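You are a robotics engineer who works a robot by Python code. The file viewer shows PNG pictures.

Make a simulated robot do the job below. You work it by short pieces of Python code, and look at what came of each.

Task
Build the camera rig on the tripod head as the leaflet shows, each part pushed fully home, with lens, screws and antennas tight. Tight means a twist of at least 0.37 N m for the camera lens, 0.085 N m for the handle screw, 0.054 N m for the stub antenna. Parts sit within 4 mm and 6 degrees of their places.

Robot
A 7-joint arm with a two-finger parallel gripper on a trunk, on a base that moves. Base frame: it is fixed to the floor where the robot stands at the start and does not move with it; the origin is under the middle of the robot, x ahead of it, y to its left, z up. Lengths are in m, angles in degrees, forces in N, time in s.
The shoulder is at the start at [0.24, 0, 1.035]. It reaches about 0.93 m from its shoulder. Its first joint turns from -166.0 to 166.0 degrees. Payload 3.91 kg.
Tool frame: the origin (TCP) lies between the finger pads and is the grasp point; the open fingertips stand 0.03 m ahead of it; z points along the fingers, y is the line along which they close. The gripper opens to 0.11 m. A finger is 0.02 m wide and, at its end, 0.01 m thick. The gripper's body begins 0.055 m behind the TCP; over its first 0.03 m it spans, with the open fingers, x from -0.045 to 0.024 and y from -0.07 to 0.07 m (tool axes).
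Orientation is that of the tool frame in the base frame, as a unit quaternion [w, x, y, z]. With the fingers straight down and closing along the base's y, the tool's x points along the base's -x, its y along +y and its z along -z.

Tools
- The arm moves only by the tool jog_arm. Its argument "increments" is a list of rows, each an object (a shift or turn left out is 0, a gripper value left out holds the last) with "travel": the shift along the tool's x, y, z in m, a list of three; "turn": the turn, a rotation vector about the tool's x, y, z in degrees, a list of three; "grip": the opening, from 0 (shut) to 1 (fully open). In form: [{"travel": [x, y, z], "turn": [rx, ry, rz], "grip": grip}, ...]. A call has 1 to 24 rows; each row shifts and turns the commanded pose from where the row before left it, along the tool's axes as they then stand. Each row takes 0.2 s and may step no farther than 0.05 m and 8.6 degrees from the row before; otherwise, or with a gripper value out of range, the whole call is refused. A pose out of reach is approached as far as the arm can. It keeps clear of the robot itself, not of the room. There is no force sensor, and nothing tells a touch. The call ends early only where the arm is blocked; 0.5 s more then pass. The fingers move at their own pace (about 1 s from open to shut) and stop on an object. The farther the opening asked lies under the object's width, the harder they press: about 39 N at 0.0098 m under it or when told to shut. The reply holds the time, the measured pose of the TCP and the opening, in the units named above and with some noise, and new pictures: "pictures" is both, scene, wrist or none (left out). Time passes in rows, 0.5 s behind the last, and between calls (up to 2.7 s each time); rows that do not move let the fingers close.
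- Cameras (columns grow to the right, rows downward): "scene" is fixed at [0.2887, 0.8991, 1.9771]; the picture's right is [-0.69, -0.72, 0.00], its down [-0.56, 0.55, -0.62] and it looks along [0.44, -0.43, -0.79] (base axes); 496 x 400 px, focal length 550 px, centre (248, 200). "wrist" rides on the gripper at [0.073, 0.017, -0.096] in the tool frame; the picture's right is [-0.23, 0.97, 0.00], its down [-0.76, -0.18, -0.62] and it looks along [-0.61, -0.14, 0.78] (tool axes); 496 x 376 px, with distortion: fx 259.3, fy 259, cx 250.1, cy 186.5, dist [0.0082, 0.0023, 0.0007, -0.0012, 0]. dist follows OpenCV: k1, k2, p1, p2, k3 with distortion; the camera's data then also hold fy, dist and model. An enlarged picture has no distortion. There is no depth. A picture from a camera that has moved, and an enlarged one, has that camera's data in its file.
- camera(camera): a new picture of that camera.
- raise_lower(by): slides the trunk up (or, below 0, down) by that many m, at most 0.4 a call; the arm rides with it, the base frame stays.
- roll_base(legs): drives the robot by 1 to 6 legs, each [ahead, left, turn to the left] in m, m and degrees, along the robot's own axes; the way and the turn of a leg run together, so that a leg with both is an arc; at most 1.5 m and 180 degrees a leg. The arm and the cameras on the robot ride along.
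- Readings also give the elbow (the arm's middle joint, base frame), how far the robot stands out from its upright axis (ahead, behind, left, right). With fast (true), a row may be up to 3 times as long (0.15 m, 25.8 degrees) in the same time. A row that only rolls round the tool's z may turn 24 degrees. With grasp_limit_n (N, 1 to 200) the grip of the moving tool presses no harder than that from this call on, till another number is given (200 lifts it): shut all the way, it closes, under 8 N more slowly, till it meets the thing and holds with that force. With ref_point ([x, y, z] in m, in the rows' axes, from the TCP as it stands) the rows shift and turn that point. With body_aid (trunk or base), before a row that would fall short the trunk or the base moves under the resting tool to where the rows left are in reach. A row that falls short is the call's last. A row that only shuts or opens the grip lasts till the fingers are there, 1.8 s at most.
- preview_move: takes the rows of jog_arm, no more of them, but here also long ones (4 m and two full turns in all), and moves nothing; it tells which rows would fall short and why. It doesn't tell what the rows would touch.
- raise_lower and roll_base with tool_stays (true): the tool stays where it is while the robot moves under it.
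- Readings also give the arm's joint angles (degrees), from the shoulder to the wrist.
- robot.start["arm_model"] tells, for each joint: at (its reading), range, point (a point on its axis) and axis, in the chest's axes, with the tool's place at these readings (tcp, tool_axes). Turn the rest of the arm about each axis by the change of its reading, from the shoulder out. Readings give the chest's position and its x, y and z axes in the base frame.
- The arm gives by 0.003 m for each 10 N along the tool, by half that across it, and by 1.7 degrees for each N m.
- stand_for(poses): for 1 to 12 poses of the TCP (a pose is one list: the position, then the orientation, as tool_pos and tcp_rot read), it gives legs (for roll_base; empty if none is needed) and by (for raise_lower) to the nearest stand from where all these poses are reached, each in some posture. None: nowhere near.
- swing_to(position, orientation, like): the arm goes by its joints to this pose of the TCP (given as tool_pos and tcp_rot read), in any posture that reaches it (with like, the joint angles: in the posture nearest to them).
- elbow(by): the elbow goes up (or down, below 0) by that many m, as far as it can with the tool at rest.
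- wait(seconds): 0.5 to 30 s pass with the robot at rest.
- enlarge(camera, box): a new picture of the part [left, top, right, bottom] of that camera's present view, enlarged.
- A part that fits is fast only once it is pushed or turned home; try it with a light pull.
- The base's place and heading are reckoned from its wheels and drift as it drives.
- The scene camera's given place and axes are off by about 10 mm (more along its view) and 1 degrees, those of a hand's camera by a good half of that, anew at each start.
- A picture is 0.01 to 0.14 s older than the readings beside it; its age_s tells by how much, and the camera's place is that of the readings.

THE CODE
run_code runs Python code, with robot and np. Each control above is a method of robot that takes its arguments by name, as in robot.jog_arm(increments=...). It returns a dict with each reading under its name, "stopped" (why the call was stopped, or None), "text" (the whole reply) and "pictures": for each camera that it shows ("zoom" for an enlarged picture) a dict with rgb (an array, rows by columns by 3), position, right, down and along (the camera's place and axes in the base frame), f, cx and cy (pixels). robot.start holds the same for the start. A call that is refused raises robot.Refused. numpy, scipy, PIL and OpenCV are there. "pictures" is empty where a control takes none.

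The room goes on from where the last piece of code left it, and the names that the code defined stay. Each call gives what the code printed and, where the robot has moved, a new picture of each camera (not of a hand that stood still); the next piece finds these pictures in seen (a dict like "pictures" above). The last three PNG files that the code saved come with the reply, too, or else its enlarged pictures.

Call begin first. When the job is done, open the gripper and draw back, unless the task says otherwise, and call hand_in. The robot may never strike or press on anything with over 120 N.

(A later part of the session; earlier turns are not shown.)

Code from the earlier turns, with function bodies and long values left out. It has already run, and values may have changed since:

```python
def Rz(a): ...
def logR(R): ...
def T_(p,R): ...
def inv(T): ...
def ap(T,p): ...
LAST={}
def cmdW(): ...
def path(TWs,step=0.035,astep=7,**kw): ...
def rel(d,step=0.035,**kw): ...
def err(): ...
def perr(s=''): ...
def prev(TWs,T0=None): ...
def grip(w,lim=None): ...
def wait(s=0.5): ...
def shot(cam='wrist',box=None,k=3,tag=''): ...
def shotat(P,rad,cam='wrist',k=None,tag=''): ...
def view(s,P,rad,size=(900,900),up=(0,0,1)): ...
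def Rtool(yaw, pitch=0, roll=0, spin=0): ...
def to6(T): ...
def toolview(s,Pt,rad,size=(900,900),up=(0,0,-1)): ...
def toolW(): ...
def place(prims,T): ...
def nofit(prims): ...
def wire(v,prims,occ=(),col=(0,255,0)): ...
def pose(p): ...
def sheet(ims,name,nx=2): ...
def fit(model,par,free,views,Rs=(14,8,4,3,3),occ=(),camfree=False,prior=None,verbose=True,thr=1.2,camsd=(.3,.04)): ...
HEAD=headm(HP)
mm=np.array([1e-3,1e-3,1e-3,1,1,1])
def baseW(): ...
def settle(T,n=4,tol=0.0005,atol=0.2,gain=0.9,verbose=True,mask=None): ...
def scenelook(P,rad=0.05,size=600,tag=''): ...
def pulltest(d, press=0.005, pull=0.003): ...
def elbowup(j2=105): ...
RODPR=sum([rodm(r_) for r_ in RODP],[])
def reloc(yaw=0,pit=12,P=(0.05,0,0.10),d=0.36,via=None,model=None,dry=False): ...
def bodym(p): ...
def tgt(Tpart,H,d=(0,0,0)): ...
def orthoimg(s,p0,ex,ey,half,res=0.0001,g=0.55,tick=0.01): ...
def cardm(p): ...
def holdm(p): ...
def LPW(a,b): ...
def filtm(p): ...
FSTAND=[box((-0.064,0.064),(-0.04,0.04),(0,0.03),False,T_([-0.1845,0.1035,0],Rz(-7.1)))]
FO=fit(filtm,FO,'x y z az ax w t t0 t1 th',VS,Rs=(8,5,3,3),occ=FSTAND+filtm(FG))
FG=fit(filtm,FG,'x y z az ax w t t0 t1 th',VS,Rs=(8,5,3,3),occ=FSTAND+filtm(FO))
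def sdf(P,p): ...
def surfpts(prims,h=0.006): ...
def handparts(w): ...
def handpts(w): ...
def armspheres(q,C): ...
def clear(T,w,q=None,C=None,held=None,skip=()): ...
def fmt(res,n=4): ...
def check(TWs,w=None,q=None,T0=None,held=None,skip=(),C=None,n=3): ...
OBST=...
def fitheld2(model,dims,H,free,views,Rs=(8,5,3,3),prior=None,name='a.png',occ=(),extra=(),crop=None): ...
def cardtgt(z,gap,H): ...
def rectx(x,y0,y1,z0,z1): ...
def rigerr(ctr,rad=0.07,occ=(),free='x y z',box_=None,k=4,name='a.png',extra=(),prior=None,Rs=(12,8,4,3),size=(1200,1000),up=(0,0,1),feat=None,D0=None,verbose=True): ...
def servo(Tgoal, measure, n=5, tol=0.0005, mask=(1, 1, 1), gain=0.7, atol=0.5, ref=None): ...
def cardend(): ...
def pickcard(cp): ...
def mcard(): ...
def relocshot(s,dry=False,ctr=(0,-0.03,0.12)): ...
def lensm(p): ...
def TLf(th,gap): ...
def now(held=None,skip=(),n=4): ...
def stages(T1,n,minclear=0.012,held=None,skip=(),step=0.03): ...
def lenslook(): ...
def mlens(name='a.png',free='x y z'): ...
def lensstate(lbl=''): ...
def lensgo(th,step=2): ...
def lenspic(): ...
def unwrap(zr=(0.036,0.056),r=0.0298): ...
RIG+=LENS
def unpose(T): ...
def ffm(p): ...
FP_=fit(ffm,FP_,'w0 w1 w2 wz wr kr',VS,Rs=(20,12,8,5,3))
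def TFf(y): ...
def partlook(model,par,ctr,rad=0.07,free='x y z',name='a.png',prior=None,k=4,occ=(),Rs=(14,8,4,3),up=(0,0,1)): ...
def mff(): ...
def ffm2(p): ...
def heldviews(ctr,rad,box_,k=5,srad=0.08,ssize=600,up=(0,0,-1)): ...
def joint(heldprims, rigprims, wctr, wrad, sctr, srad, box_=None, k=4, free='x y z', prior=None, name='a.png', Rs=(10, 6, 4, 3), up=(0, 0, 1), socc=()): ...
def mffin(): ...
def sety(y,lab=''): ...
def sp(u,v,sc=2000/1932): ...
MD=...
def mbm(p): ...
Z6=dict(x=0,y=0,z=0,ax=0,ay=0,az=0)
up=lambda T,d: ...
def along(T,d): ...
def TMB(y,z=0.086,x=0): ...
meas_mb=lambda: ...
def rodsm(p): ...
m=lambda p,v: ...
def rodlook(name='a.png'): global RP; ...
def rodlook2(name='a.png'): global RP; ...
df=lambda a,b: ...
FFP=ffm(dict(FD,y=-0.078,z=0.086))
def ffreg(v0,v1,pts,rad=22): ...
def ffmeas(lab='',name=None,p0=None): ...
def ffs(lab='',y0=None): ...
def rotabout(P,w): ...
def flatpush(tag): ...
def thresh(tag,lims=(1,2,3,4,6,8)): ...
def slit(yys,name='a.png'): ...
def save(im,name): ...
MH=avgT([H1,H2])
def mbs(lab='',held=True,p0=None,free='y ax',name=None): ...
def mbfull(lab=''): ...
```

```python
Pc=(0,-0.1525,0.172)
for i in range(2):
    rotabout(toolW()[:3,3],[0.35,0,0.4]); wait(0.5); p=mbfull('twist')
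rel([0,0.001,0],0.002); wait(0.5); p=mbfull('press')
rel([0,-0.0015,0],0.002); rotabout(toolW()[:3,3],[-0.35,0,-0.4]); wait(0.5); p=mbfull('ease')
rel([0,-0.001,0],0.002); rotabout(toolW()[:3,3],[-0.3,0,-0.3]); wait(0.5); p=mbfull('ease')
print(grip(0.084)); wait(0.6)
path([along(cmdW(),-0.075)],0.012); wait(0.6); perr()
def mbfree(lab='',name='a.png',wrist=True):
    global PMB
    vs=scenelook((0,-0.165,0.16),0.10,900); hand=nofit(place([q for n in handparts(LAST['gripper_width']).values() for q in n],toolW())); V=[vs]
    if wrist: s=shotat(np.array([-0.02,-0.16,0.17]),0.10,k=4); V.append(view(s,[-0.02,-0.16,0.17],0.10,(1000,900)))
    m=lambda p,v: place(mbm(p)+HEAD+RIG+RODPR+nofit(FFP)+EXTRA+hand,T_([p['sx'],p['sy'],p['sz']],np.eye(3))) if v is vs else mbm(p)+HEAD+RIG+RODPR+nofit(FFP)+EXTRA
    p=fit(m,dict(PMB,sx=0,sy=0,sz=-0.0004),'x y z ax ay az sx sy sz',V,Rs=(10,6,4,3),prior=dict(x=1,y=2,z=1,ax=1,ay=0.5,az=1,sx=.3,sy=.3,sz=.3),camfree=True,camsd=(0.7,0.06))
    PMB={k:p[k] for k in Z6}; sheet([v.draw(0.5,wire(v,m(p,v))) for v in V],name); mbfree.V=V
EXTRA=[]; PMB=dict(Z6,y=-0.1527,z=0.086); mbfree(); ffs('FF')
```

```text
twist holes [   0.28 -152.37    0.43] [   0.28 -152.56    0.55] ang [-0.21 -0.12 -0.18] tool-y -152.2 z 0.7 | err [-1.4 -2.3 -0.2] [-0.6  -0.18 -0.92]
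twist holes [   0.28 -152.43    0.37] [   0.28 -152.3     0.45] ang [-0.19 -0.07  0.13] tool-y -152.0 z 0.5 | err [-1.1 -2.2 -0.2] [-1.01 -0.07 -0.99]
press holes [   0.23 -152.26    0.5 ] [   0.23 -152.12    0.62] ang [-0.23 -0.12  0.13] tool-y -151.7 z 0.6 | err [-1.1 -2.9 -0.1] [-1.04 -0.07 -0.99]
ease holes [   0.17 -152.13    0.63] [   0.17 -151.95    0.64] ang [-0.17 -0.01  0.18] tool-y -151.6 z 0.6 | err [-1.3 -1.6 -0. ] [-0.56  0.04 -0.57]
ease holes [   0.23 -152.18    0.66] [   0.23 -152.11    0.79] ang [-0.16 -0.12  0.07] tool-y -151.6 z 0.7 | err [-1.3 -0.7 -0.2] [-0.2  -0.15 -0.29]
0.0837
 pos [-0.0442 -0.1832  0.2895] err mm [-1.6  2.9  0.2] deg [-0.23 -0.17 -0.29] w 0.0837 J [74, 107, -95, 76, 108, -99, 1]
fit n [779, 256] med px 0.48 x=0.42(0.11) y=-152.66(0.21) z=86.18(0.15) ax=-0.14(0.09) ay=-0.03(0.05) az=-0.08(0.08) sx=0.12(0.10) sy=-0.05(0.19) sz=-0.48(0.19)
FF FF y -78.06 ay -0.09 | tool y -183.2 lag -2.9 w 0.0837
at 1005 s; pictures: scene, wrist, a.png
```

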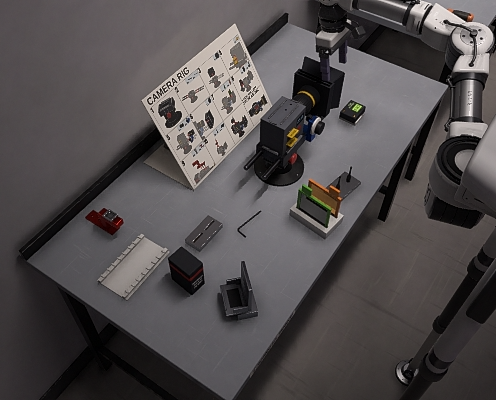

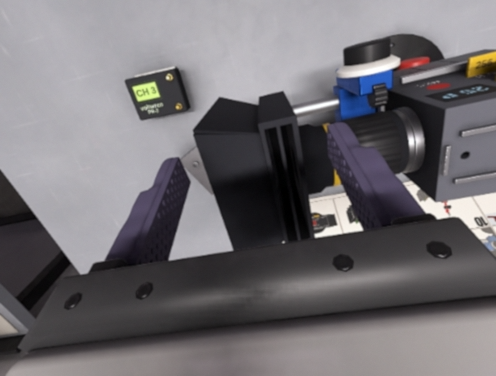

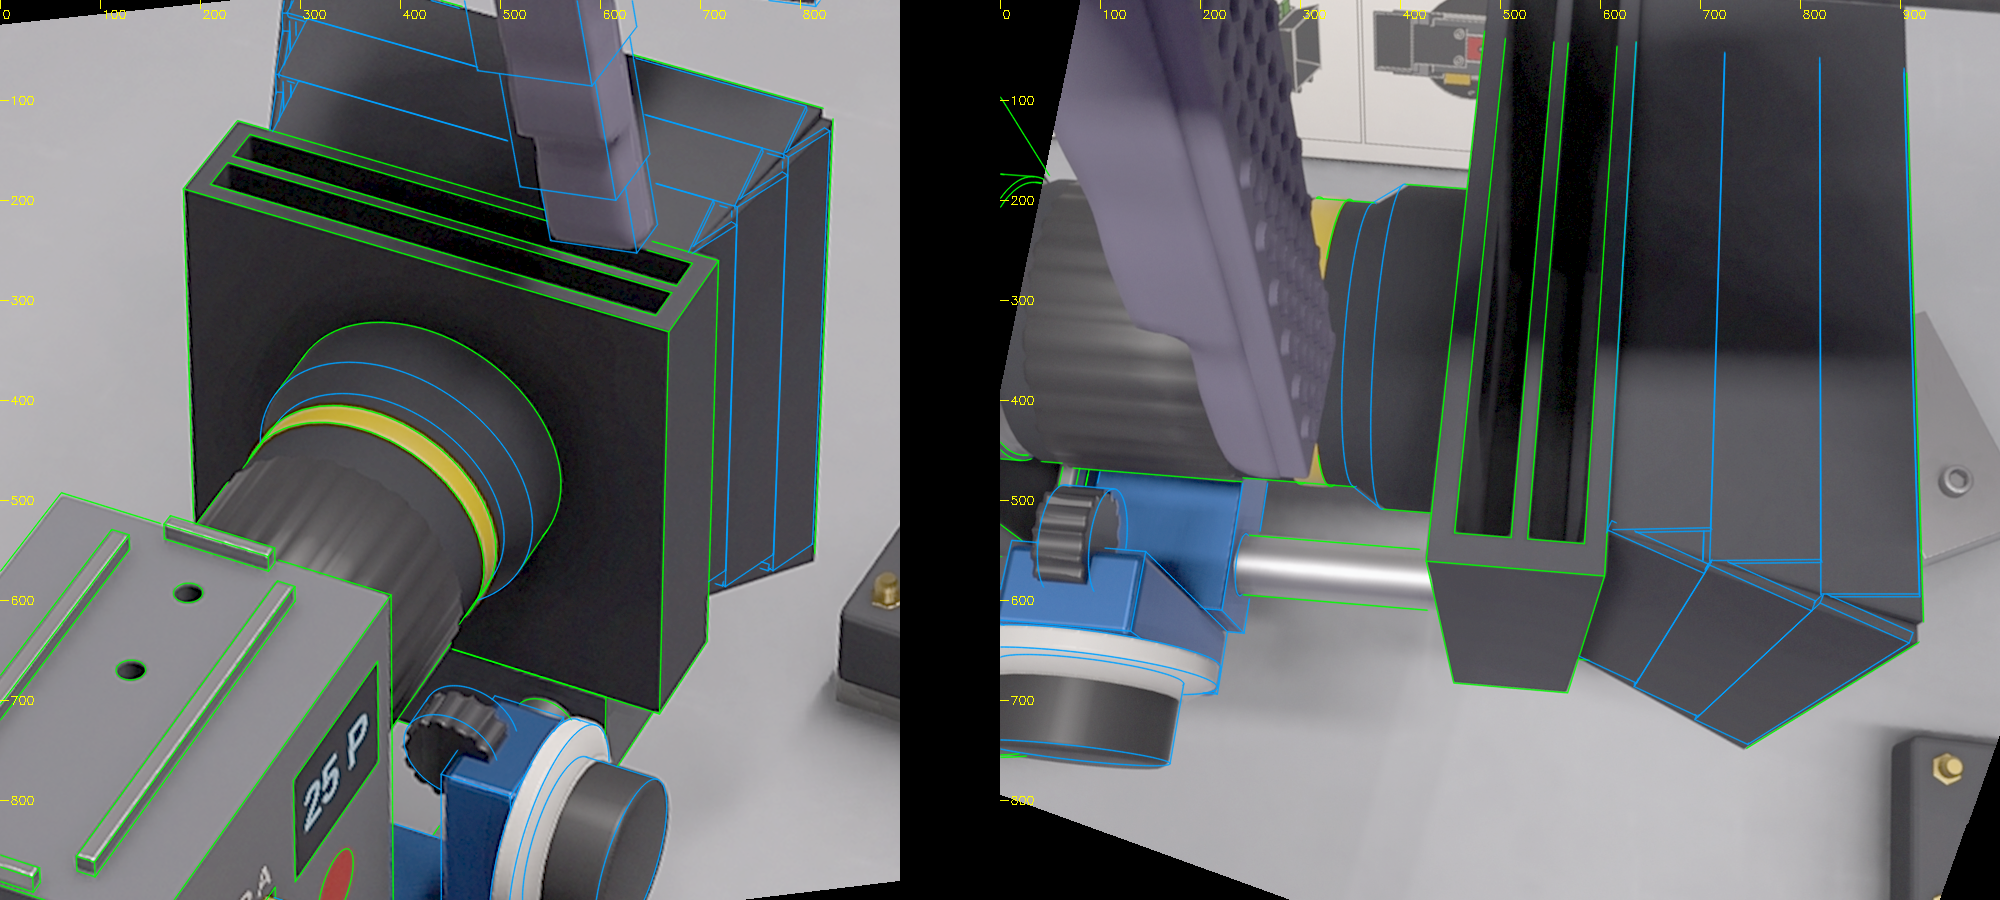

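```python
MBP=mbm(PMB); OBST['matte']=MBP; RIGF=HEAD+RODPR+RIG+nofit(FFP)+MBP
print(FO,FG); print(baseW()[:2,3],LAST['chest position'])
for q in OBST['filters']: print(q['k'],q['T'][:3,3].round(4),q['lo'].round(4),q['hi'].round(4))
def ftool(F,pit,flip):  # grasp on the tab
    R=Rtool(180 if flip else 0,pit); return T_(np.array([0.028,0,0.0065])-R[:,2]*0.03,R)
for pit in (0,-8,-15):
    GO=ftool(FO,pit,True); GG=ftool(FG,pit,False)
    TOs=T_([0.0003,-0.1607,0.2245],Rz(180)); TGs=T_([0.0003,-0.1717,0.2245],Rz(0))
    for F,G,Ts in ((FO,GO,TOs),(FG,GG,TGs)):
        Tg=pose(F)@G; seq=[up(cmdW(),0.05),T_([-0.15,0,0.32],Tg[:3,:3]),up(Tg,0.06),Tg,up(Tg,0.13),up(Ts@G,0.115),Ts@G]
        print(pit,prev(seq)[:200])
```

```text
{'x': np.float64(-0.18762930437748201), 'y': np.float64(0.08193101397623218), 'z': np.float64(0.10856103869405606), 'az': np.float64(172.91132260732388), 'ax': np.float64(0.744963828469116), 'ay': 0, 'w': np.float64(0.10349590120174033), 't': np.float64(0.005663511845779158), 'L': 0.105, 't0': np.float64(0.01336930829401046), 't1': np.float64(0.04261737989113452), 'th': np.float64(0.024030743572907003)} {'x': np.float64(-0.1819326998496818), 'y': np.float64(0.12558306908718744), 'z': np.float64(0.10891749028573554), 'az': np.float64(-7.369797303463259), 'ax': np.float64(-0.20192196489102465), 'ay': 0, 'w': np.float64(0.10354867596133246), 't': np.float64(0.005533700294580075), 'L': 0.105, 't0': np.float64(0.013640165295958287), 't1': np.float64(0.04262585623838068), 'th': np.float64(0.02348924447335375)}
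[-0.7342  0.1706] [0.3884, 0.0979, 1.1299]
box [-0.1876  0.0819  0.1086] [-0.0517 -0.0028 -0.105 ] [0.0517 0.0028 0.    ]
box [-0.1876  0.0819  0.1086] [ 0.0134 -0.0028  0.    ] [0.0426 0.0028 0.024 ]
box [-0.1819  0.1256  0.1089] [-0.0518 -0.0028 -0.105 ] [0.0518 0.0028 0.    ]
box [-0.1819  0.1256  0.1089] [ 0.0136 -0.0028  0.    ] [0.0426 0.0028 0.0235]
box [-0.1845  0.1035  0.    ] [-0.064 -0.04   0.   ] [0.064 0.04  0.03 ]
0 every row is in reach
0 every row is in reach
-8 every row is in reach
-8 every row is in reach
-15 every row is in reach
-15 every row is in reach
at 1005 s; pictures: scene, wrist
```

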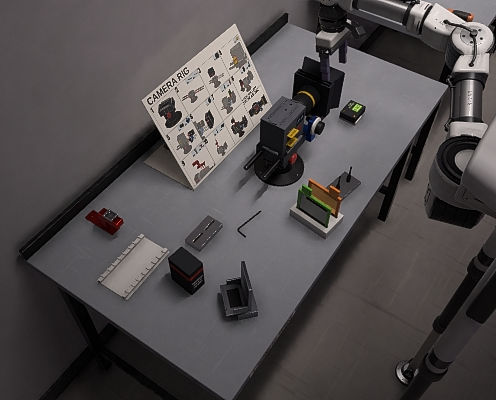

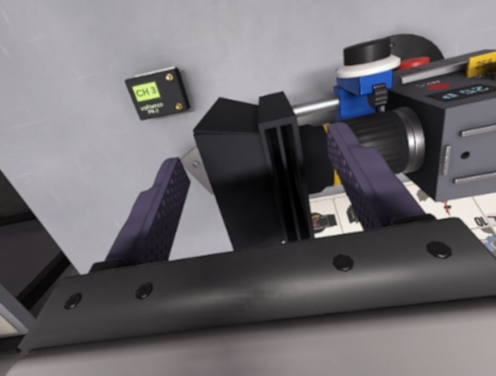

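```python
GO=ftool(FO,0,True); Tg=pose(FO)@GO
seq=[up(cmdW(),0.05),T_([-0.15,0,0.32],Tg[:3,:3]),up(Tg,0.05)]; check(seq+[Tg],0.03,n=4)
path(seq[:1]); grip(0.03); path(seq[1:]); wait(0.8); perr(); now()
fm=lambda F: (lambda p: filtm(dict(F,**{k:p[k] for k in Z6})))
s=shotat(np.array([-0.19,0.10,0.09]),0.09,k=4); vw=view(s,[-0.19,0.10,0.09],0.085,(1000,900)); vs=scenelook((-0.185,0.1,0.075),0.09,900)
hand=nofit(place([q for n in handparts(LAST['gripper_width']).values() for q in n],toolW()))
m=lambda p,v: fm(FO)(p)+nofit(filtm(FG)+FSTAND)+(hand if v is vs else [])
p=fit(m,{k:FO[k] for k in Z6},'x y z az ax',[vw,vs],Rs=(14,8,4,3),camfree=True,camsd=(0.7,0.05))
print(fit.dc[0].round(2)); sheet([v.draw(0.55,wire(v,m(p,v))) for v in (vw,vs)],'a.png')
```

```text
-> [-0.043 -0.186  0.339] [73, 111, -93, 71, 111, -104, -2] margin 11 | fingers-matte 38; arm-matte 159; arm-lens 192; arm-body 208
  -> [-0.15  0.    0.32] [93, 116, -80, 122, 117, -85, 38] margin 8 | arm-matte 194; arm-body 205; arm-lens 223; arm-cards 241
  -> [-0.215  0.086  0.195] [88, 113, -93, 143, 101, -71, 60] margin 4 | fingers-filters 34; arm-filters 152; arm-body 166; arm-cards 179
  -> [-0.215  0.086  0.145] [84, 109, -103, 143, 91, -67, 64] margin 4 | fingers-filters 12; body-filters 67; arm-filters 102; arm-body 145
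 pos [-0.2151  0.0869  0.192 ] err mm [ 0.3  1.1 -3. ] deg [ 0.01 -0.03 -0.47] w 0.0297 J [88, 103, -92, 144, 96, -79, 62]
   now J [88, 103, -92, 144, 96, -79, 62] fingers-filters 32; arm-filters 149; arm-body 165; arm-cards 177
fit n [201, 176] med px 0.90 x=-188.38(0.16) y=82.78(0.43) z=109.61(0.54) az=172.20(0.09) ax=0.31(0.09)
[-0.53  0.38 -0.2  -0.   -0.01 -0.01]
at 1011 s; pictures: scene, wrist, a.png
```

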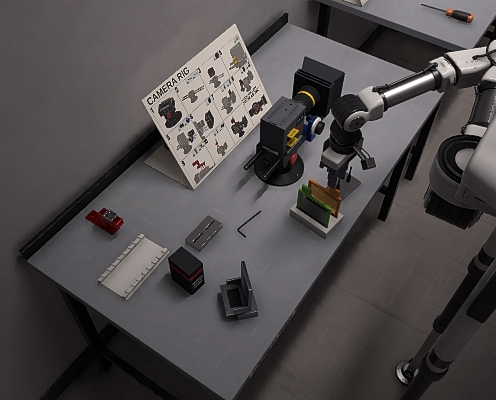

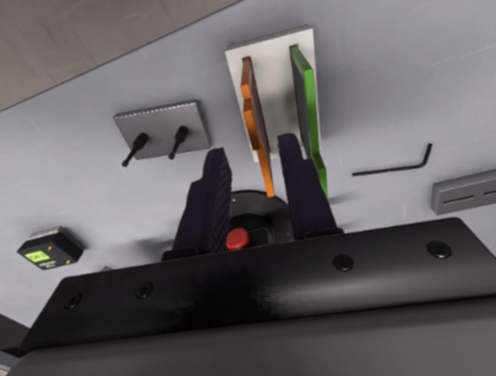

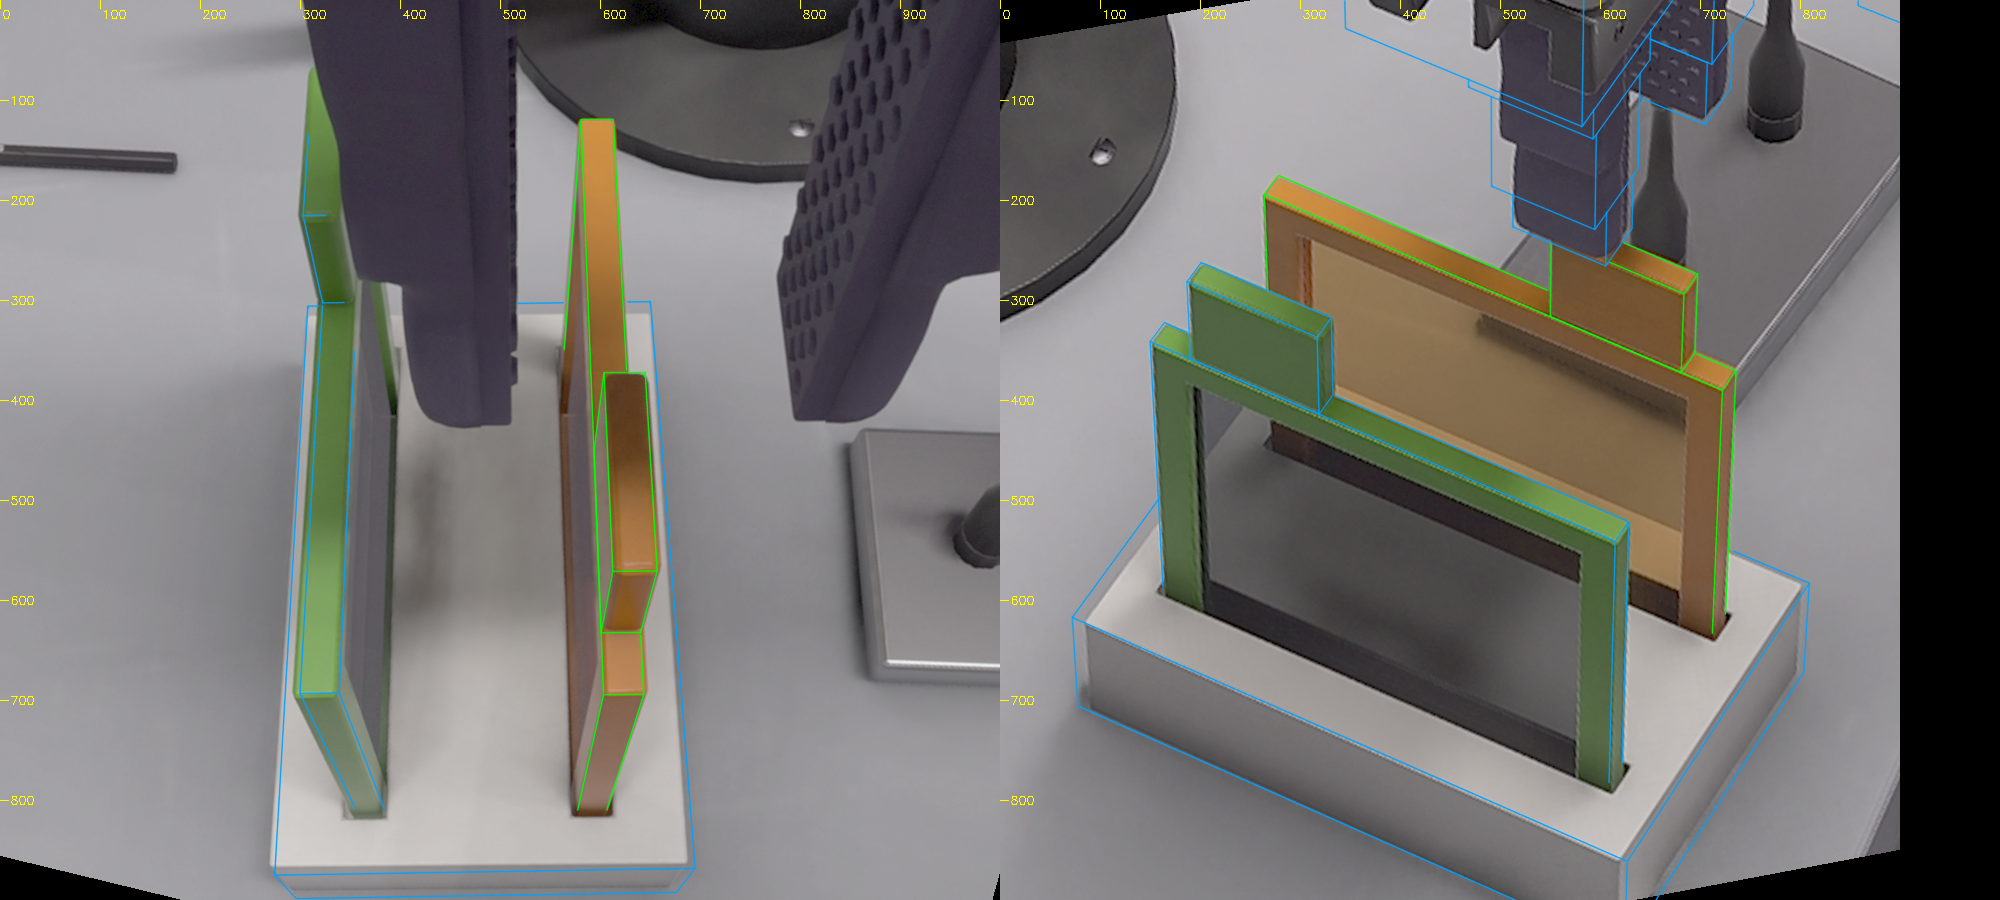

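```python
FO2=dict(FO,**{k:p[k] for k in Z6}); Tg=pose(dict(FO2,ax=0.2))@GO
path([Tg],0.015); wait(0.5); settle(Tg,3,0.0006,0.3)
print(grip(0.011)); print(grip(0.0,200)); wait(0.6); perr()
OH=inv(toolW())@pose(FO2)
rel([0,0,0.012],0.004); perr(); rel([0,0,0.028],0.007); perr(); rel([0,0,0.07],0.02); wait(0.6); perr()
OBST['filters']=filtm(FG)+FSTAND
def filtheld(F,H,free='x y z ax ay az L',name='a.png'):
    T=toolW(); ctr=ap(H,[0,0,-0.045]); s=shot('wrist',box=[170,0,350,230],k=4)
    V=[toolview(s,ctr,0.07,(900,900),(0,0,-1))[0],scenelook(ap(T,ctr),0.085,900)]
    hand=nofit(place([q for n in handparts(LAST['gripper_width']).values() for q in n],T))
    m=lambda p,v: filtm(dict(F,L=p['L'],**unpose((T_([p['sx'],p['sy'],p['sz']],np.eye(3)) if v is V[1] else np.eye(4))@T@H@pose(p))))+(hand if v is V[1] else [])
    p=fit(m,dict(Z6,L=F['L'],sx=0,sy=0,sz=0),free+' sx sy sz',V,Rs=(12,8,4,3),prior=dict(x=1.5,y=1,z=1.5,ax=1,ay=1,az=1,sx=1,sy=1,sz=1))
    sheet([v.draw(0.55,wire(v,m(p,v))) for v in V],name); F['L']=p['L']; return H@pose(p)
OH=filtheld(FO2,OH); print((to6(OH@GO)/mm).round(2))
```

```text
settled 3 [-0.3   1.12 -0.24] [-0.14  0.4   0.34]
0.0105
0.0051
 pos [-0.2151  0.0862  0.1456] err mm [ 1.1  0.3 -1.6] deg [-0.11 -0.29 -0.31] w 0.0051 J [87, 100, -100, 144, 88, -76, 64]
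 pos [-0.2163  0.0867  0.1575] err mm [-0.1  0.7 -1.7] deg [-0.12 -0.32 -0.35] w 0.0051 J [88, 101, -97, 144, 90, -77, 64]
 pos [-0.2163  0.0851  0.1869] err mm [-0.1 -0.8 -0.2] deg [-0.15 -0.22 -0.34] w 0.0051 J [89, 103, -92, 144, 96, -79, 62]
 pos [-0.2146  0.0861  0.2576] err mm [1.6 0.1 0.4] deg [-0.13 -0.19 -0.35] w 0.0051 J [91, 106, -79, 142, 108, -84, 60]
fit n [140, 180] med px 0.65 x=0.50(0.21) y=0.15(0.10) z=-0.04(0.53) ax=-0.43(0.06) ay=-0.09(0.06) az=-0.26(0.11) L=101.88(0.29) sx=0.30(0.23) sy=0.16(0.59) sz=-0.31(0.68)
[ 1.51  0.1  -0.56 -0.12  0.48 -0.04]
at 1022 s; pictures: scene, wrist, a.png
```

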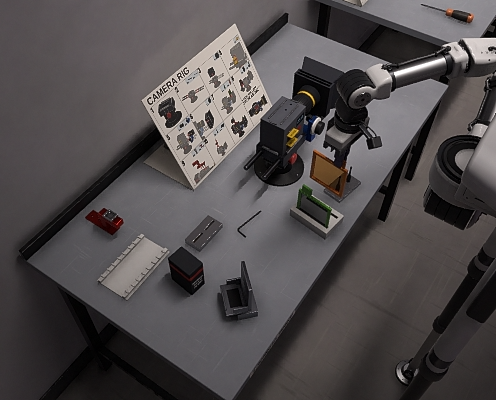

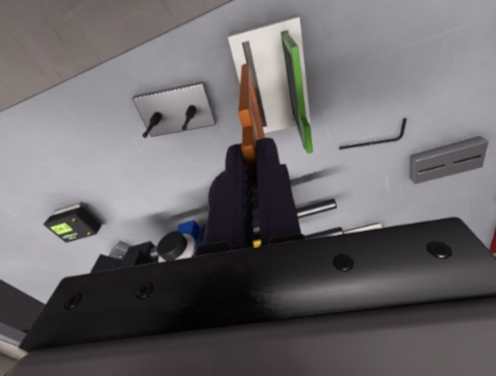

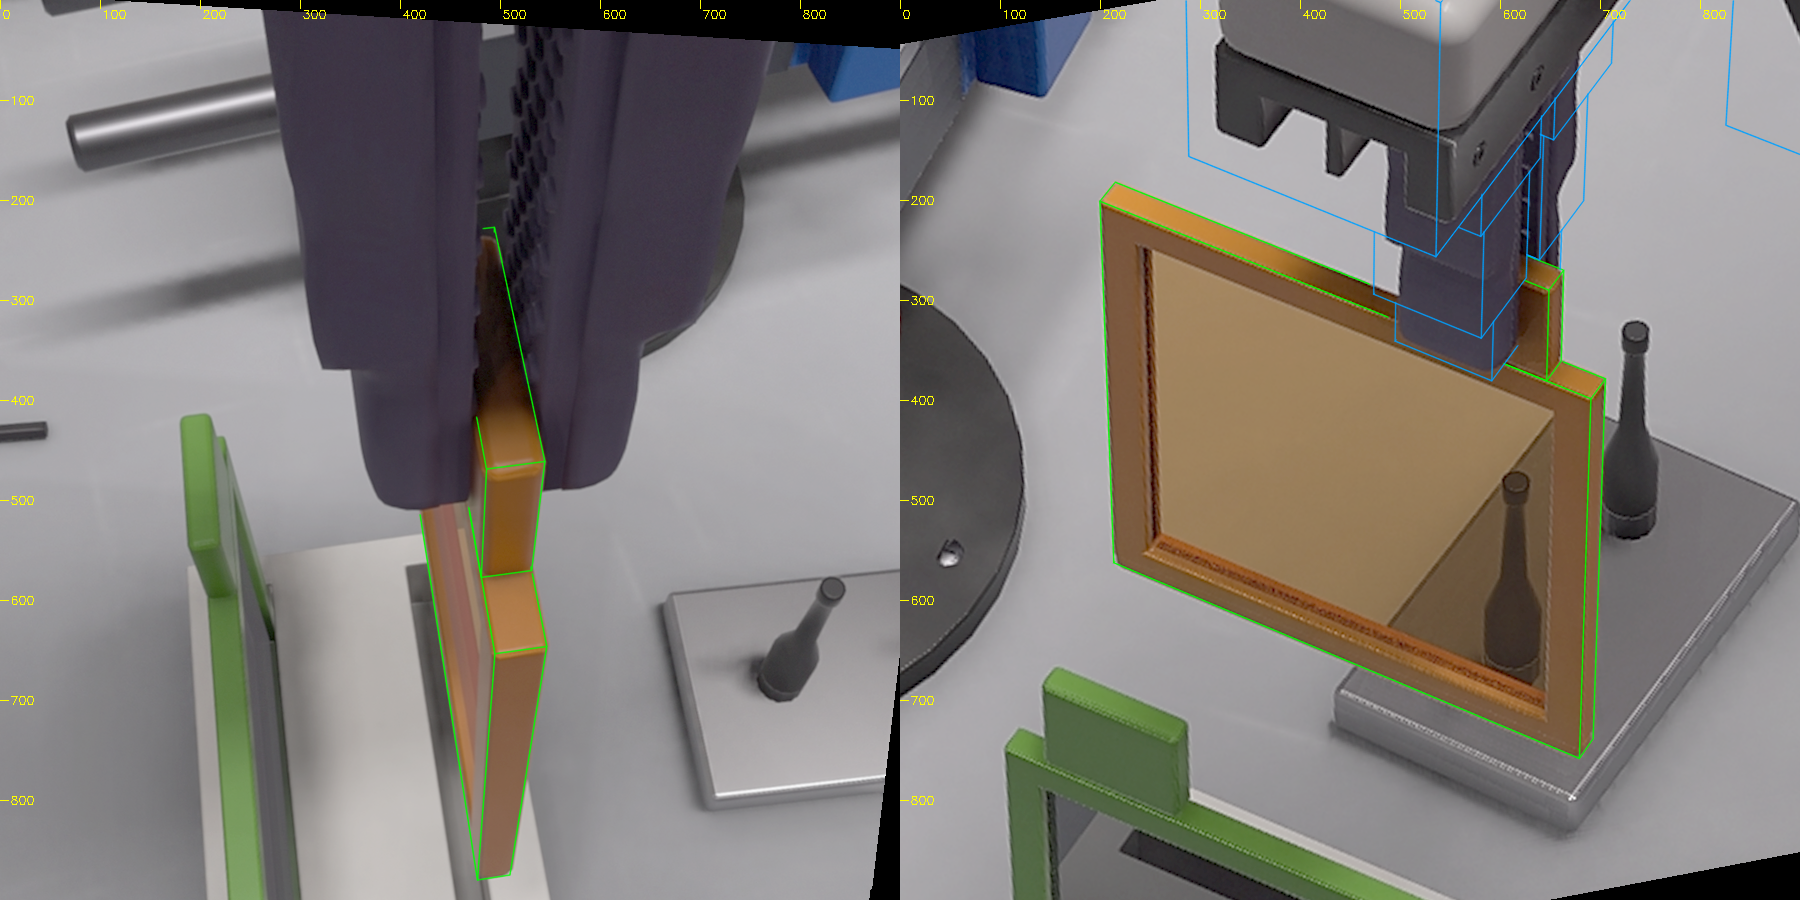

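```python
FOP=filtm(dict(FO2,**Z6)); heldo=surfpts(place(FOP,OH))
TM=pose(dict(PMB,ax=0,ay=0,az=0)); ZT=PMB['z']+MD['h']
def TSL(i,zb,L): return TM@T_([0,-(MD['s1'],MD['s2'])[i],MD['h']+zb+L],Rz(180 if i==0 else 0))
Lf=FO2['L']
seq=[tgt(T_([-0.14,0.02,0.35],Rz(176)),OH),tgt(T_([-0.09,-0.13,0.35],Rz(180)),OH),tgt(TSL(0,0.02,Lf),OH),tgt(TSL(0,0.006,Lf),OH)]
t=prev(seq); print(t); wmin=check(seq,held=heldo,n=3)
assert t.startswith('every') and wmin>0.004
path(seq[:3],0.025); path(seq[3:],0.007); wait(0.6); perr()
meas_f=lambda: joint(place(FP_,FH_),RIGF+EXTRA,(-0.01,-0.165,0.225),0.08,(0,-0.165,0.25),0.09,box_=(150,0,380,200),k=4,free='x y z ax ay az',Rs=(8,5,3,3))
FP_,FH_=FOP,OH
D=servo(tgt(TSL(0,0.004,Lf),OH),meas_f,4,0.0005,(1,1,0),0.7,0.4,ap(OH,[0,0,-Lf]))
```

```text
every row is in reach
  -> [-0.166  0.022  0.386] [92, 111, -66, 121, 120, -98, 40] margin 7 | held-filters 45; held-cards 57; held-body 58
  -> [-0.116 -0.13   0.386] [90, 107, -73, 98, 109, -103, 12] margin 12 | held-matte 31; held-body 38; held-lens 52
  -> [-0.026 -0.161  0.382] [76, 107, -79, 77, 104, -103, 4] margin 12 | held-matte 20; held-lens 40; held-body 83
  -> [-0.026 -0.161  0.368] [76, 106, -80, 78, 104, -102, 5] margin 13 | held-matte 6; held-lens 26; held-body 100
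 pos [-0.0275 -0.1623  0.3693] err mm [-1.5 -1.5  1.5] deg [ 0.1  -0.06 -0.46] w 0.0051 J [76, 105, -79, 78, 103, -103, 5]
fit n [389, 372] med px 0.50 x=0.94(0.05) y=0.27(0.06) z=-0.68(0.14) ax=-0.22(0.04) ay=-0.04(0.03) az=-0.04(0.04) sx=0.01(0.13) sy=0.14(0.26) sz=-0.55(0.24)
  servo 0 err mm [ 0.37  1.24 -2.8 ] [0.11 0.1  0.5 ]
fit n [396, 368] med px 0.52 x=0.90(0.05) y=0.39(0.06) z=-0.64(0.14) ax=-0.24(0.04) ay=-0.01(0.03) az=-0.04(0.04) sx=0.01(0.13) sy=0.14(0.26) sz=-0.57(0.24)
  servo 1 err mm [ 0.14 -0.36  0.43] [ 0.12  0.08 -0.01]
at 1029 s; pictures: scene, wrist, a.png
```

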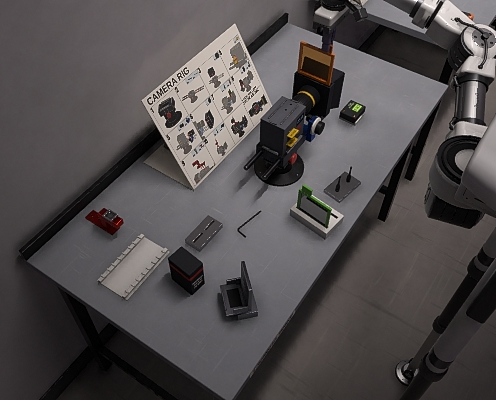

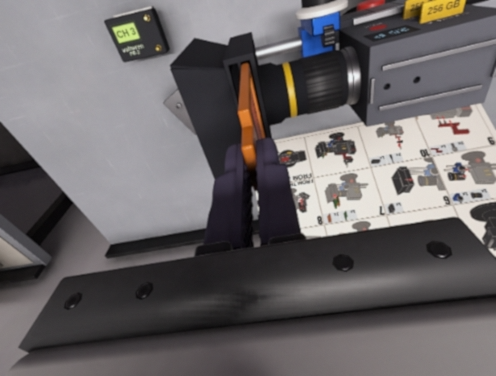

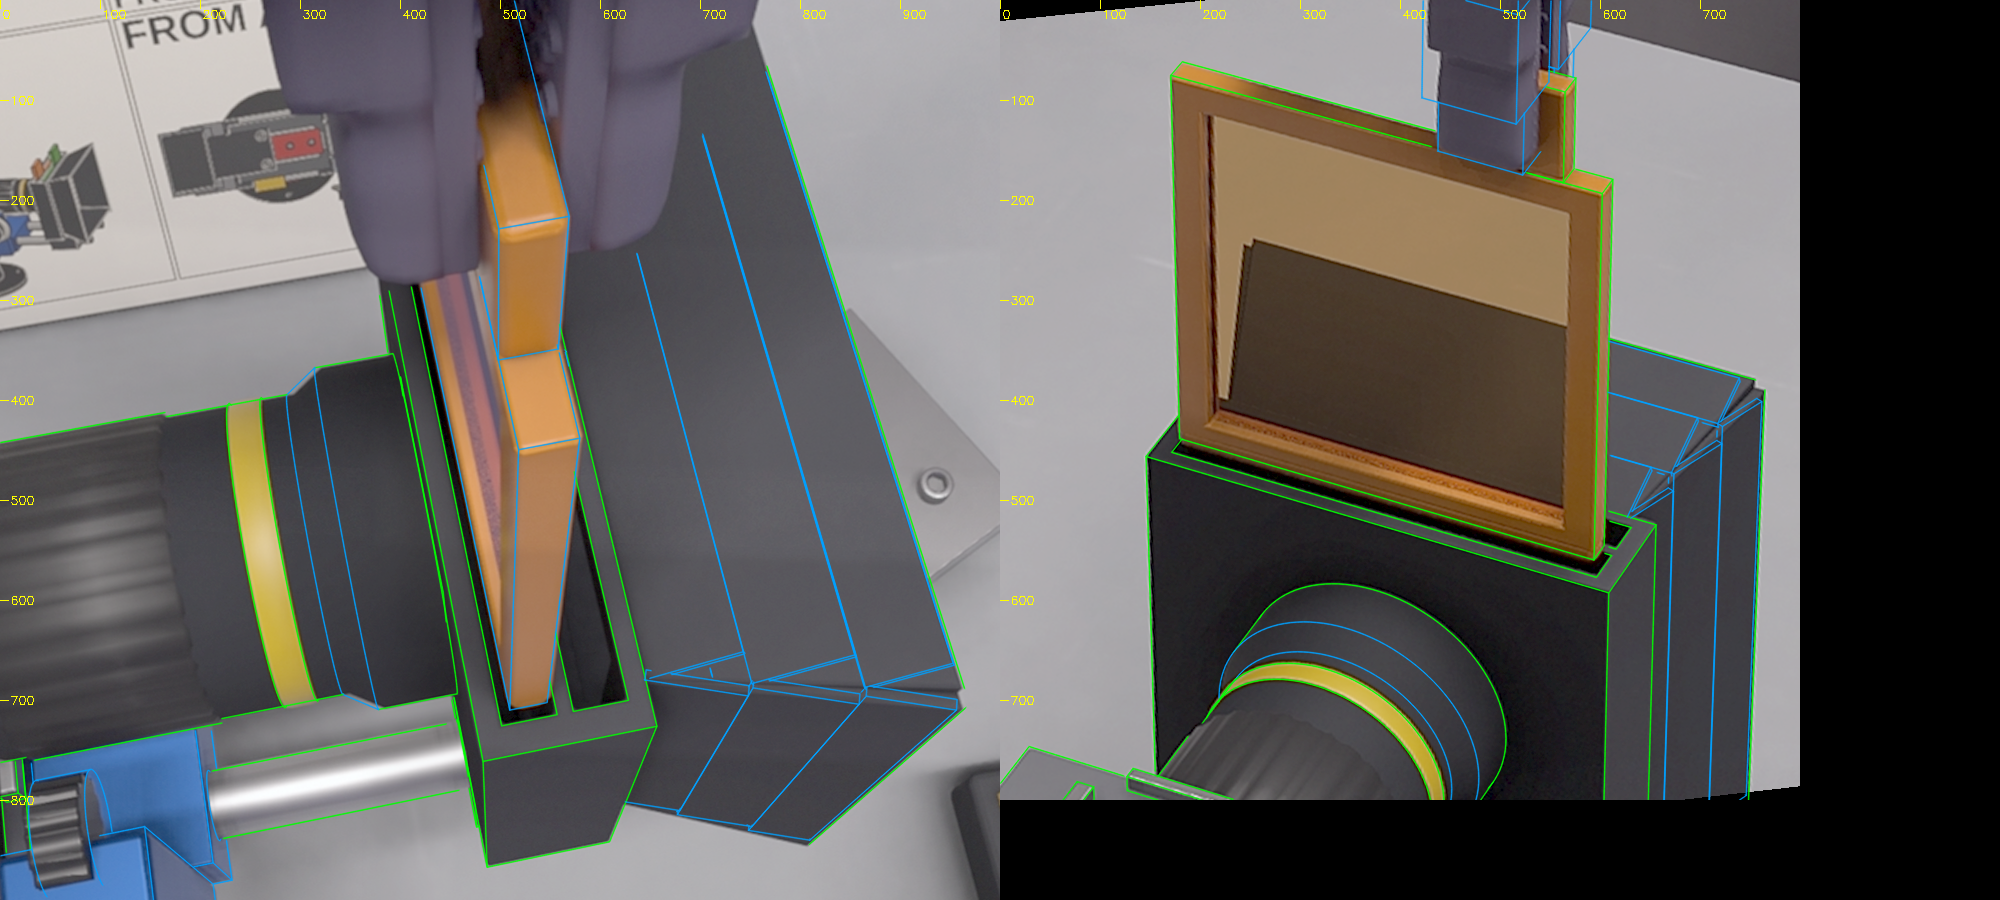

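```python
def lower(i,H,L,D,zbs,maxlag=0.003,bias=(0,0.0002)):
    e0=(toolW()-cmdW())[2,3]
    for zb in zbs:
        G=tgt(TSL(i,zb,L),H); M=inv(D)@toolW(); C=cmdW(); ex=(G[:3,3]-M[:3,3]); ex[:2]+=bias
        d=np.array([0.6*ex[0]*(abs(ex[0])>0.0004),0.6*ex[1]*(abs(ex[1])>0.0004),(D@G)[2,3]-e0-C[2,3]])
        rel(d,0.005); M=inv(D)@toolW(); u=(inv(TSL(i,0,L))@M@H); lag=(toolW()-cmdW())[2,3]-e0
        print('  zb %.1f'%(u[2,3]*1e3),'xy err',((M[:3,3]-G[:3,3])[:2]*1e3).round(1),'lag %.1f'%(lag*1e3),'rot',logR(M[:3,:3]@G[:3,:3].T).round(2))
        if lag>maxlag: print('  resistance'); return False
    return True
ok=lower(0,OH,Lf,D,[0.001,-0.002,-0.006,-0.012,-0.02,-0.03,-0.04,-0.05,-0.06,-0.07,-0.08,-0.088])
D=meas_f()
```

```text
zb -0.4 xy err [0.2 1. ] lag -1.4 rot [-0.16 -0.06  0.  ]
  zb -3.1 xy err [-0.1  1. ] lag -1.1 rot [-0.12 -0.05 -0.01]
  zb -6.7 xy err [-0.8 -0.4] lag -0.7 rot [ 0.02 -0.02  0.05]
  zb -13.5 xy err [-1.1  0.6] lag -1.5 rot [-0.18 -0.07  0.01]
  zb -21.3 xy err [-0.2  1.4] lag -1.3 rot [-0.06 -0.04  0.04]
  zb -31.6 xy err [1.2 0.4] lag -1.5 rot [-0.13  0.16 -0.01]
  zb -41.9 xy err [-1.1 -1.2] lag -2.0 rot [ 0.04 -0.08 -0.03]
  zb -52.0 xy err [ 0.5 -0.9] lag -2.0 rot [-0.12 -0.07  0.02]
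  zb -60.0 xy err [-0.5  0.9] lag 0.0 rot [-0.08 -0.04  0.01]
  zb -69.4 xy err [0.8 0.5] lag 0.6 rot [-0.1   0.04 -0.01]
  zb -79.6 xy err [-0.4  0.5] lag 0.3 rot [-0.09 -0.07  0.03]
  zb -87.9 xy err [0.3 1.2] lag 0.2 rot [-0.08  0.05 -0.08]
fit n [299, 354] med px 0.58 x=1.31(0.06) y=-0.05(0.07) z=-1.07(0.13) ax=-0.20(0.05) ay=-0.06(0.05) az=-0.10(0.06) sx=0.00(0.13) sy=0.20(0.26) sz=-0.46(0.24)
at 1039 s; pictures: scene, wrist, a.png
```

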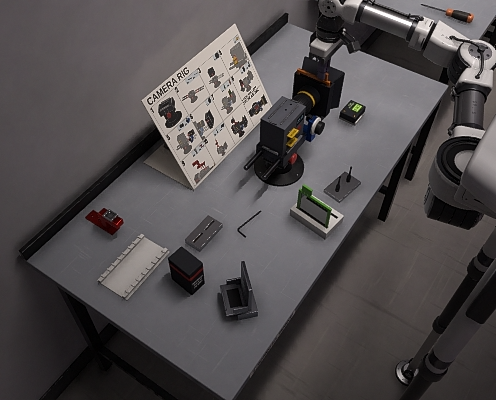

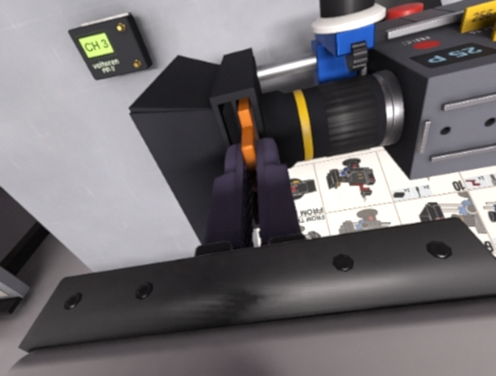

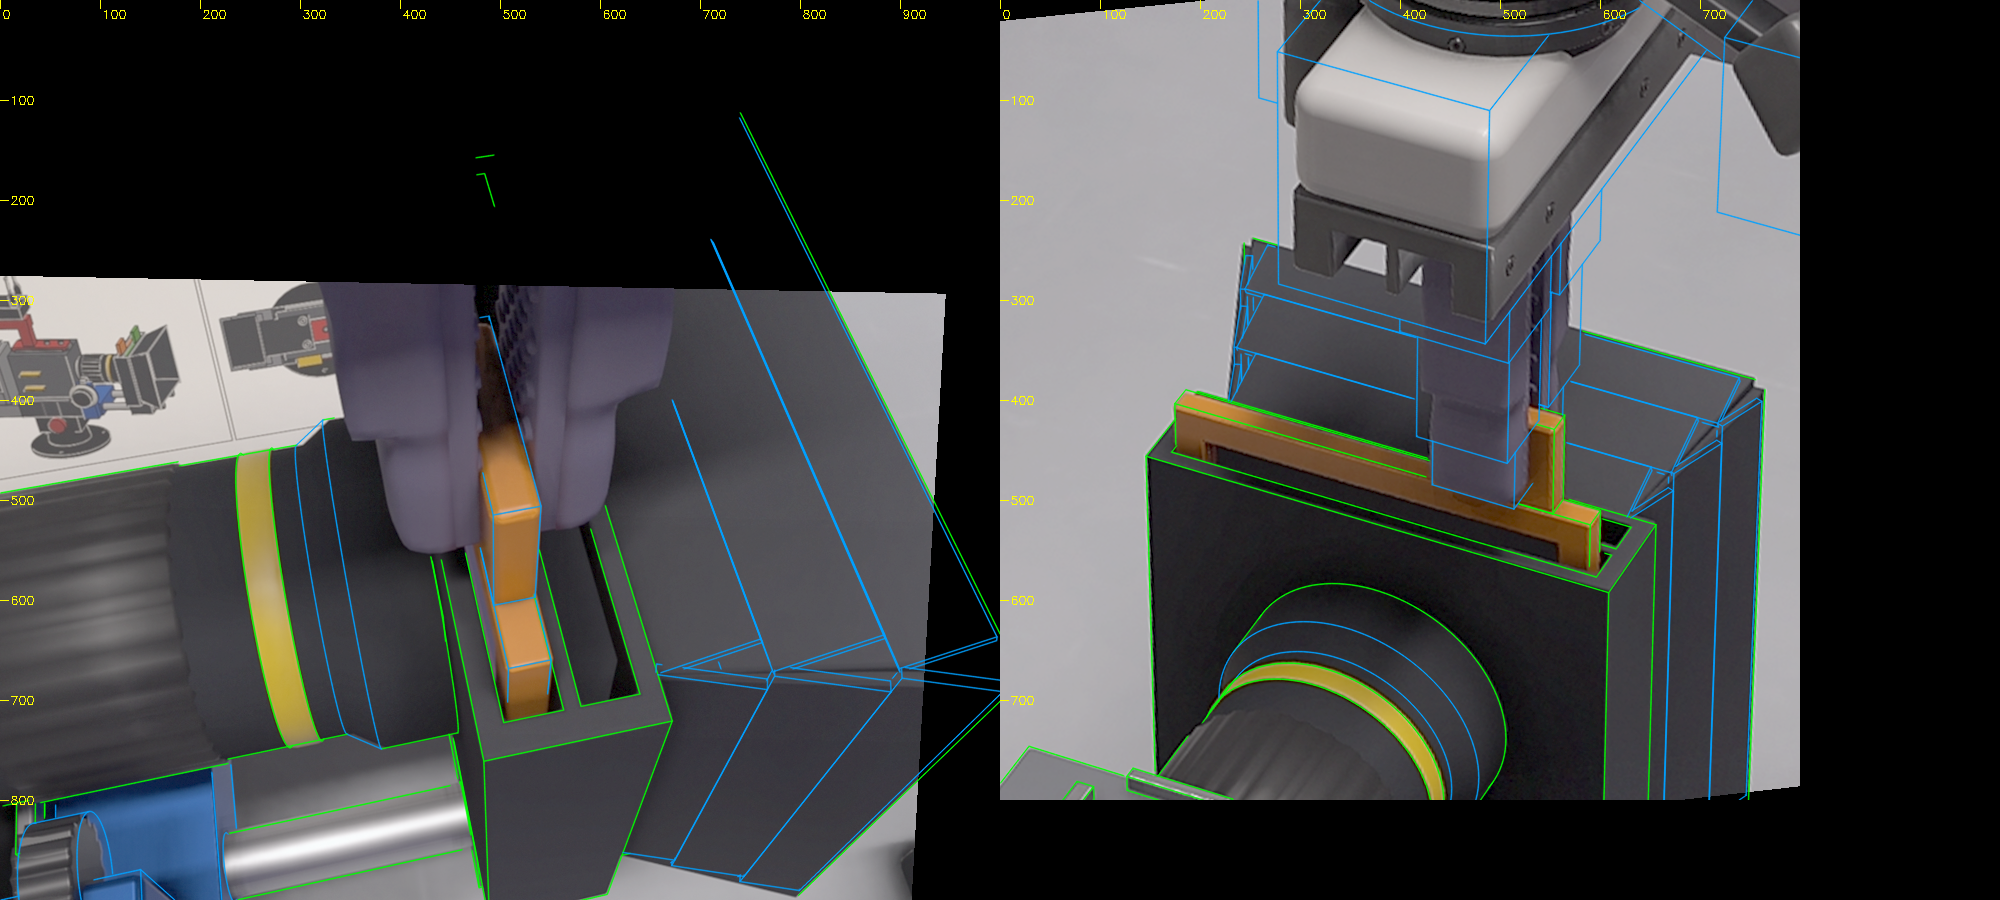

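```python
ok=lower(0,OH,Lf,D,[-0.094,-0.099,-0.101,-0.1025,-0.104,-0.1055,-0.107,-0.1085],maxlag=0.003)
wait(0.5); perr(); print('zb',(inv(TSL(0,0,Lf))@inv(D)@toolW()@OH)[2,3])
```

```text
zb -94.8 xy err [ 0.2 -0.2] lag -0.8 rot [-0.07 -0.13 -0.1 ]
  zb -99.7 xy err [-0.3  0. ] lag -0.7 rot [-0.05 -0.15 -0.02]
  zb -101.7 xy err [1.2 0.5] lag -0.7 rot [-0.03 -0.02 -0.03]
  zb -103.0 xy err [ 0.6 -0.4] lag -0.6 rot [-0.09 -0.14 -0.01]
  zb -105.6 xy err [-0.2 -0.1] lag -1.6 rot [-0.08 -0.18 -0.07]
  zb -106.1 xy err [-1.1  0.3] lag -0.6 rot [-0.07 -0.1  -0.08]
  zb -106.4 xy err [-0.8 -0.8] lag 0.5 rot [-0.06 -0.13 -0.1 ]
  zb -106.7 xy err [-0.3 -0.6] lag 1.8 rot [-0.17 -0.16 -0.11]
 pos [-0.0272 -0.161   0.2561] err mm [-1.9 -0.6  2.8] deg [-0.07 -0.16 -0.38] w 0.0051 J [78, 98, -86, 85, 97, -94, 7]
zb -0.10674092735475
at 1044 s; pictures: scene, wrist
```

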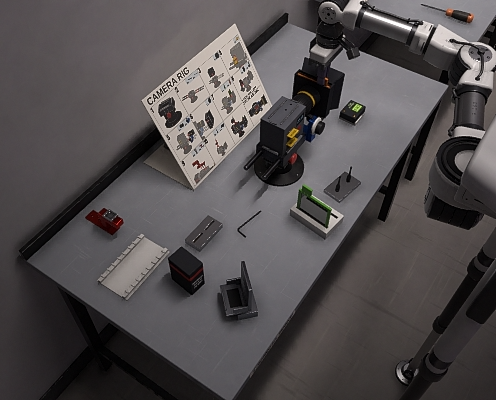

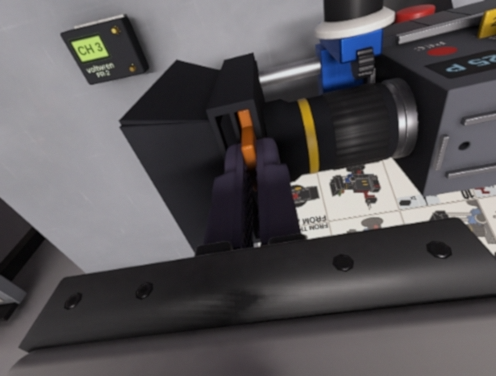

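```python
def zbnow(i,H,L,D): return (inv(TSL(i,0,L))@inv(D)@toolW()@H)[2,3]*1e3
for k in range(2):
    rel([0,0,-0.001],0.002); wait(0.5); print('zb %.1f'%zbnow(0,OH,Lf,D),err()[0].round(1))
va=scenelook((-0.025,-0.16,0.228),0.03,700); s=shot('wrist',box=[200,90,300,180],k=6); vb=view(s,(-0.035,-0.16,0.228),0.025,(700,700))
for k in range(7):
    rel([0,0,0.0012],0.002); wait(0.5); z=zbnow(0,OH,Lf,D); print('up zb %.1f'%z,err()[0].round(1))
    if z>-105.2 or err()[0][2]<-1.8: break
sheet([va.draw(0.5),vb.draw(0.5)],'a.png')
```

```text
zb -106.6 [-2.5  0.3  3.9]
zb -106.4 [-2.4  0.5  5. ]
up zb -106.7 [-2.3  0.1  3.6]
up zb -106.6 [-1.9 -0.5  2.5]
up zb -106.3 [-1.9 -0.8  1.6]
up zb -106.1 [-1.6  0.2  0.6]
up zb -105.2 [-1.5  0.3  0.4]
at 1050 s; pictures: scene, wrist, a.png
```

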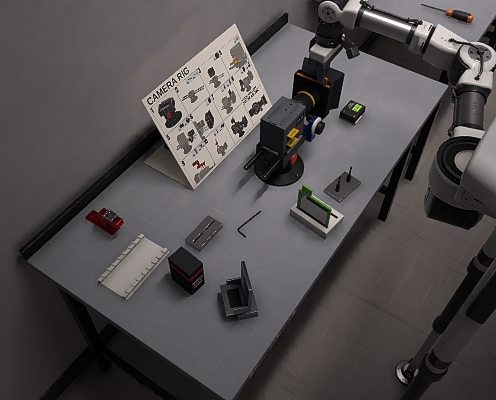

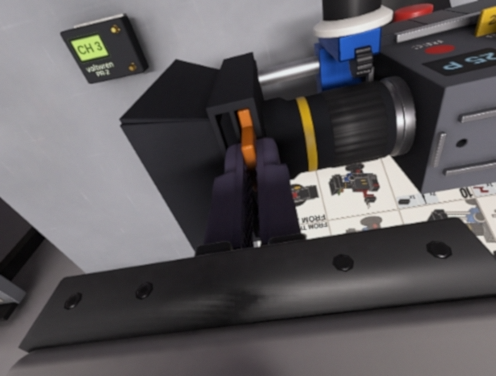

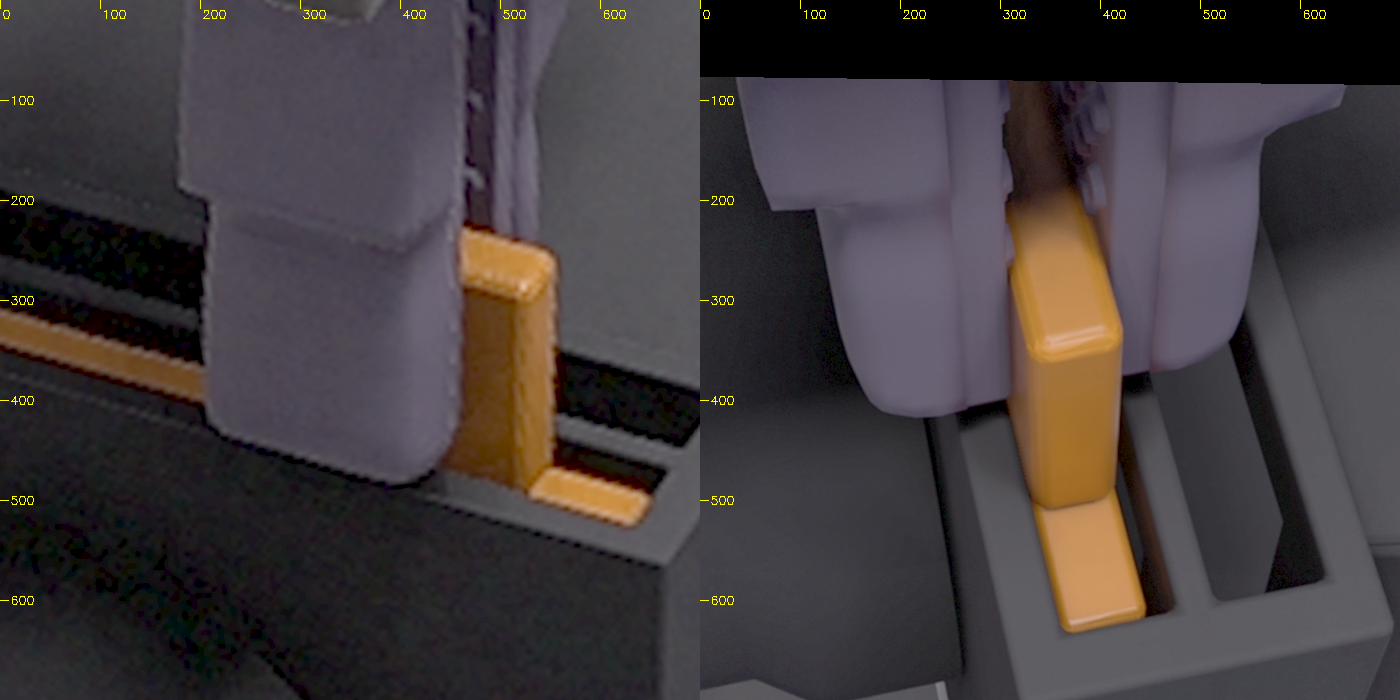

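```python
rel([0,0,-0.0035],0.002); wait(0.5); print('zb %.1f'%zbnow(0,OH,Lf,D),err()[0].round(1))
rel([0,0,0.0015],0.002)
print(grip(0.016)); wait(0.6); rel([0,0,0.03],0.008); rel([0,0,0.03],0.02); wait(0.6)
FOin=unpose(TSL(0,-0.106,Lf)); EXTRA=nofit(filtm(dict(FO2,**FOin)))
mbfree(name='b.png'); MBP=mbm(PMB); OBST['matte']=MBP
V=mbfree.V; hand=nofit(place([q for n in handparts(LAST['gripper_width']).values() for q in n],toolW()))
def filtin(F,p):   # only what stands out of the slot
    pr=filtm(dict(F,**{k:p[k] for k in Z6},L=0.003)); return [dict(pr[0],fit=False),pr[1]]
V=[view(V[1].s,(-0.02,-0.162,0.23),0.04,(900,900)),scenelook((-0.02,-0.162,0.23),0.04,900)]
m=lambda p,v: filtin(FO2,p)+MBP+(hand if v is V[1] else [])
p=fit(m,FOin,'x y z',V,Rs=(12,8,4,3)); print('top edge below frame top',(PMB['z']+MD['h']-p['z'])*1e3)
sheet([v.draw(0.55,wire(v,m(p,v))) for v in V],'a.png')
```

```text
zb -105.9 [-1.7  1.3  3.1]
0.0164
fit n [781, 398] med px 0.47 x=1.43(0.11) y=-151.41(0.16) z=83.39(0.13) ax=1.45(0.07) ay=-0.12(0.05) az=-0.09(0.07) sx=0.12(0.10) sy=-0.02(0.19) sz=-0.49(0.19)
fit n [157, 123] med px 0.89 x=0.05(0.05) y=-160.63(0.04) z=220.58(0.07)
top edge below frame top 0.6384470428348332
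at 1056 s; pictures: scene, wrist, b.png, a.png
```

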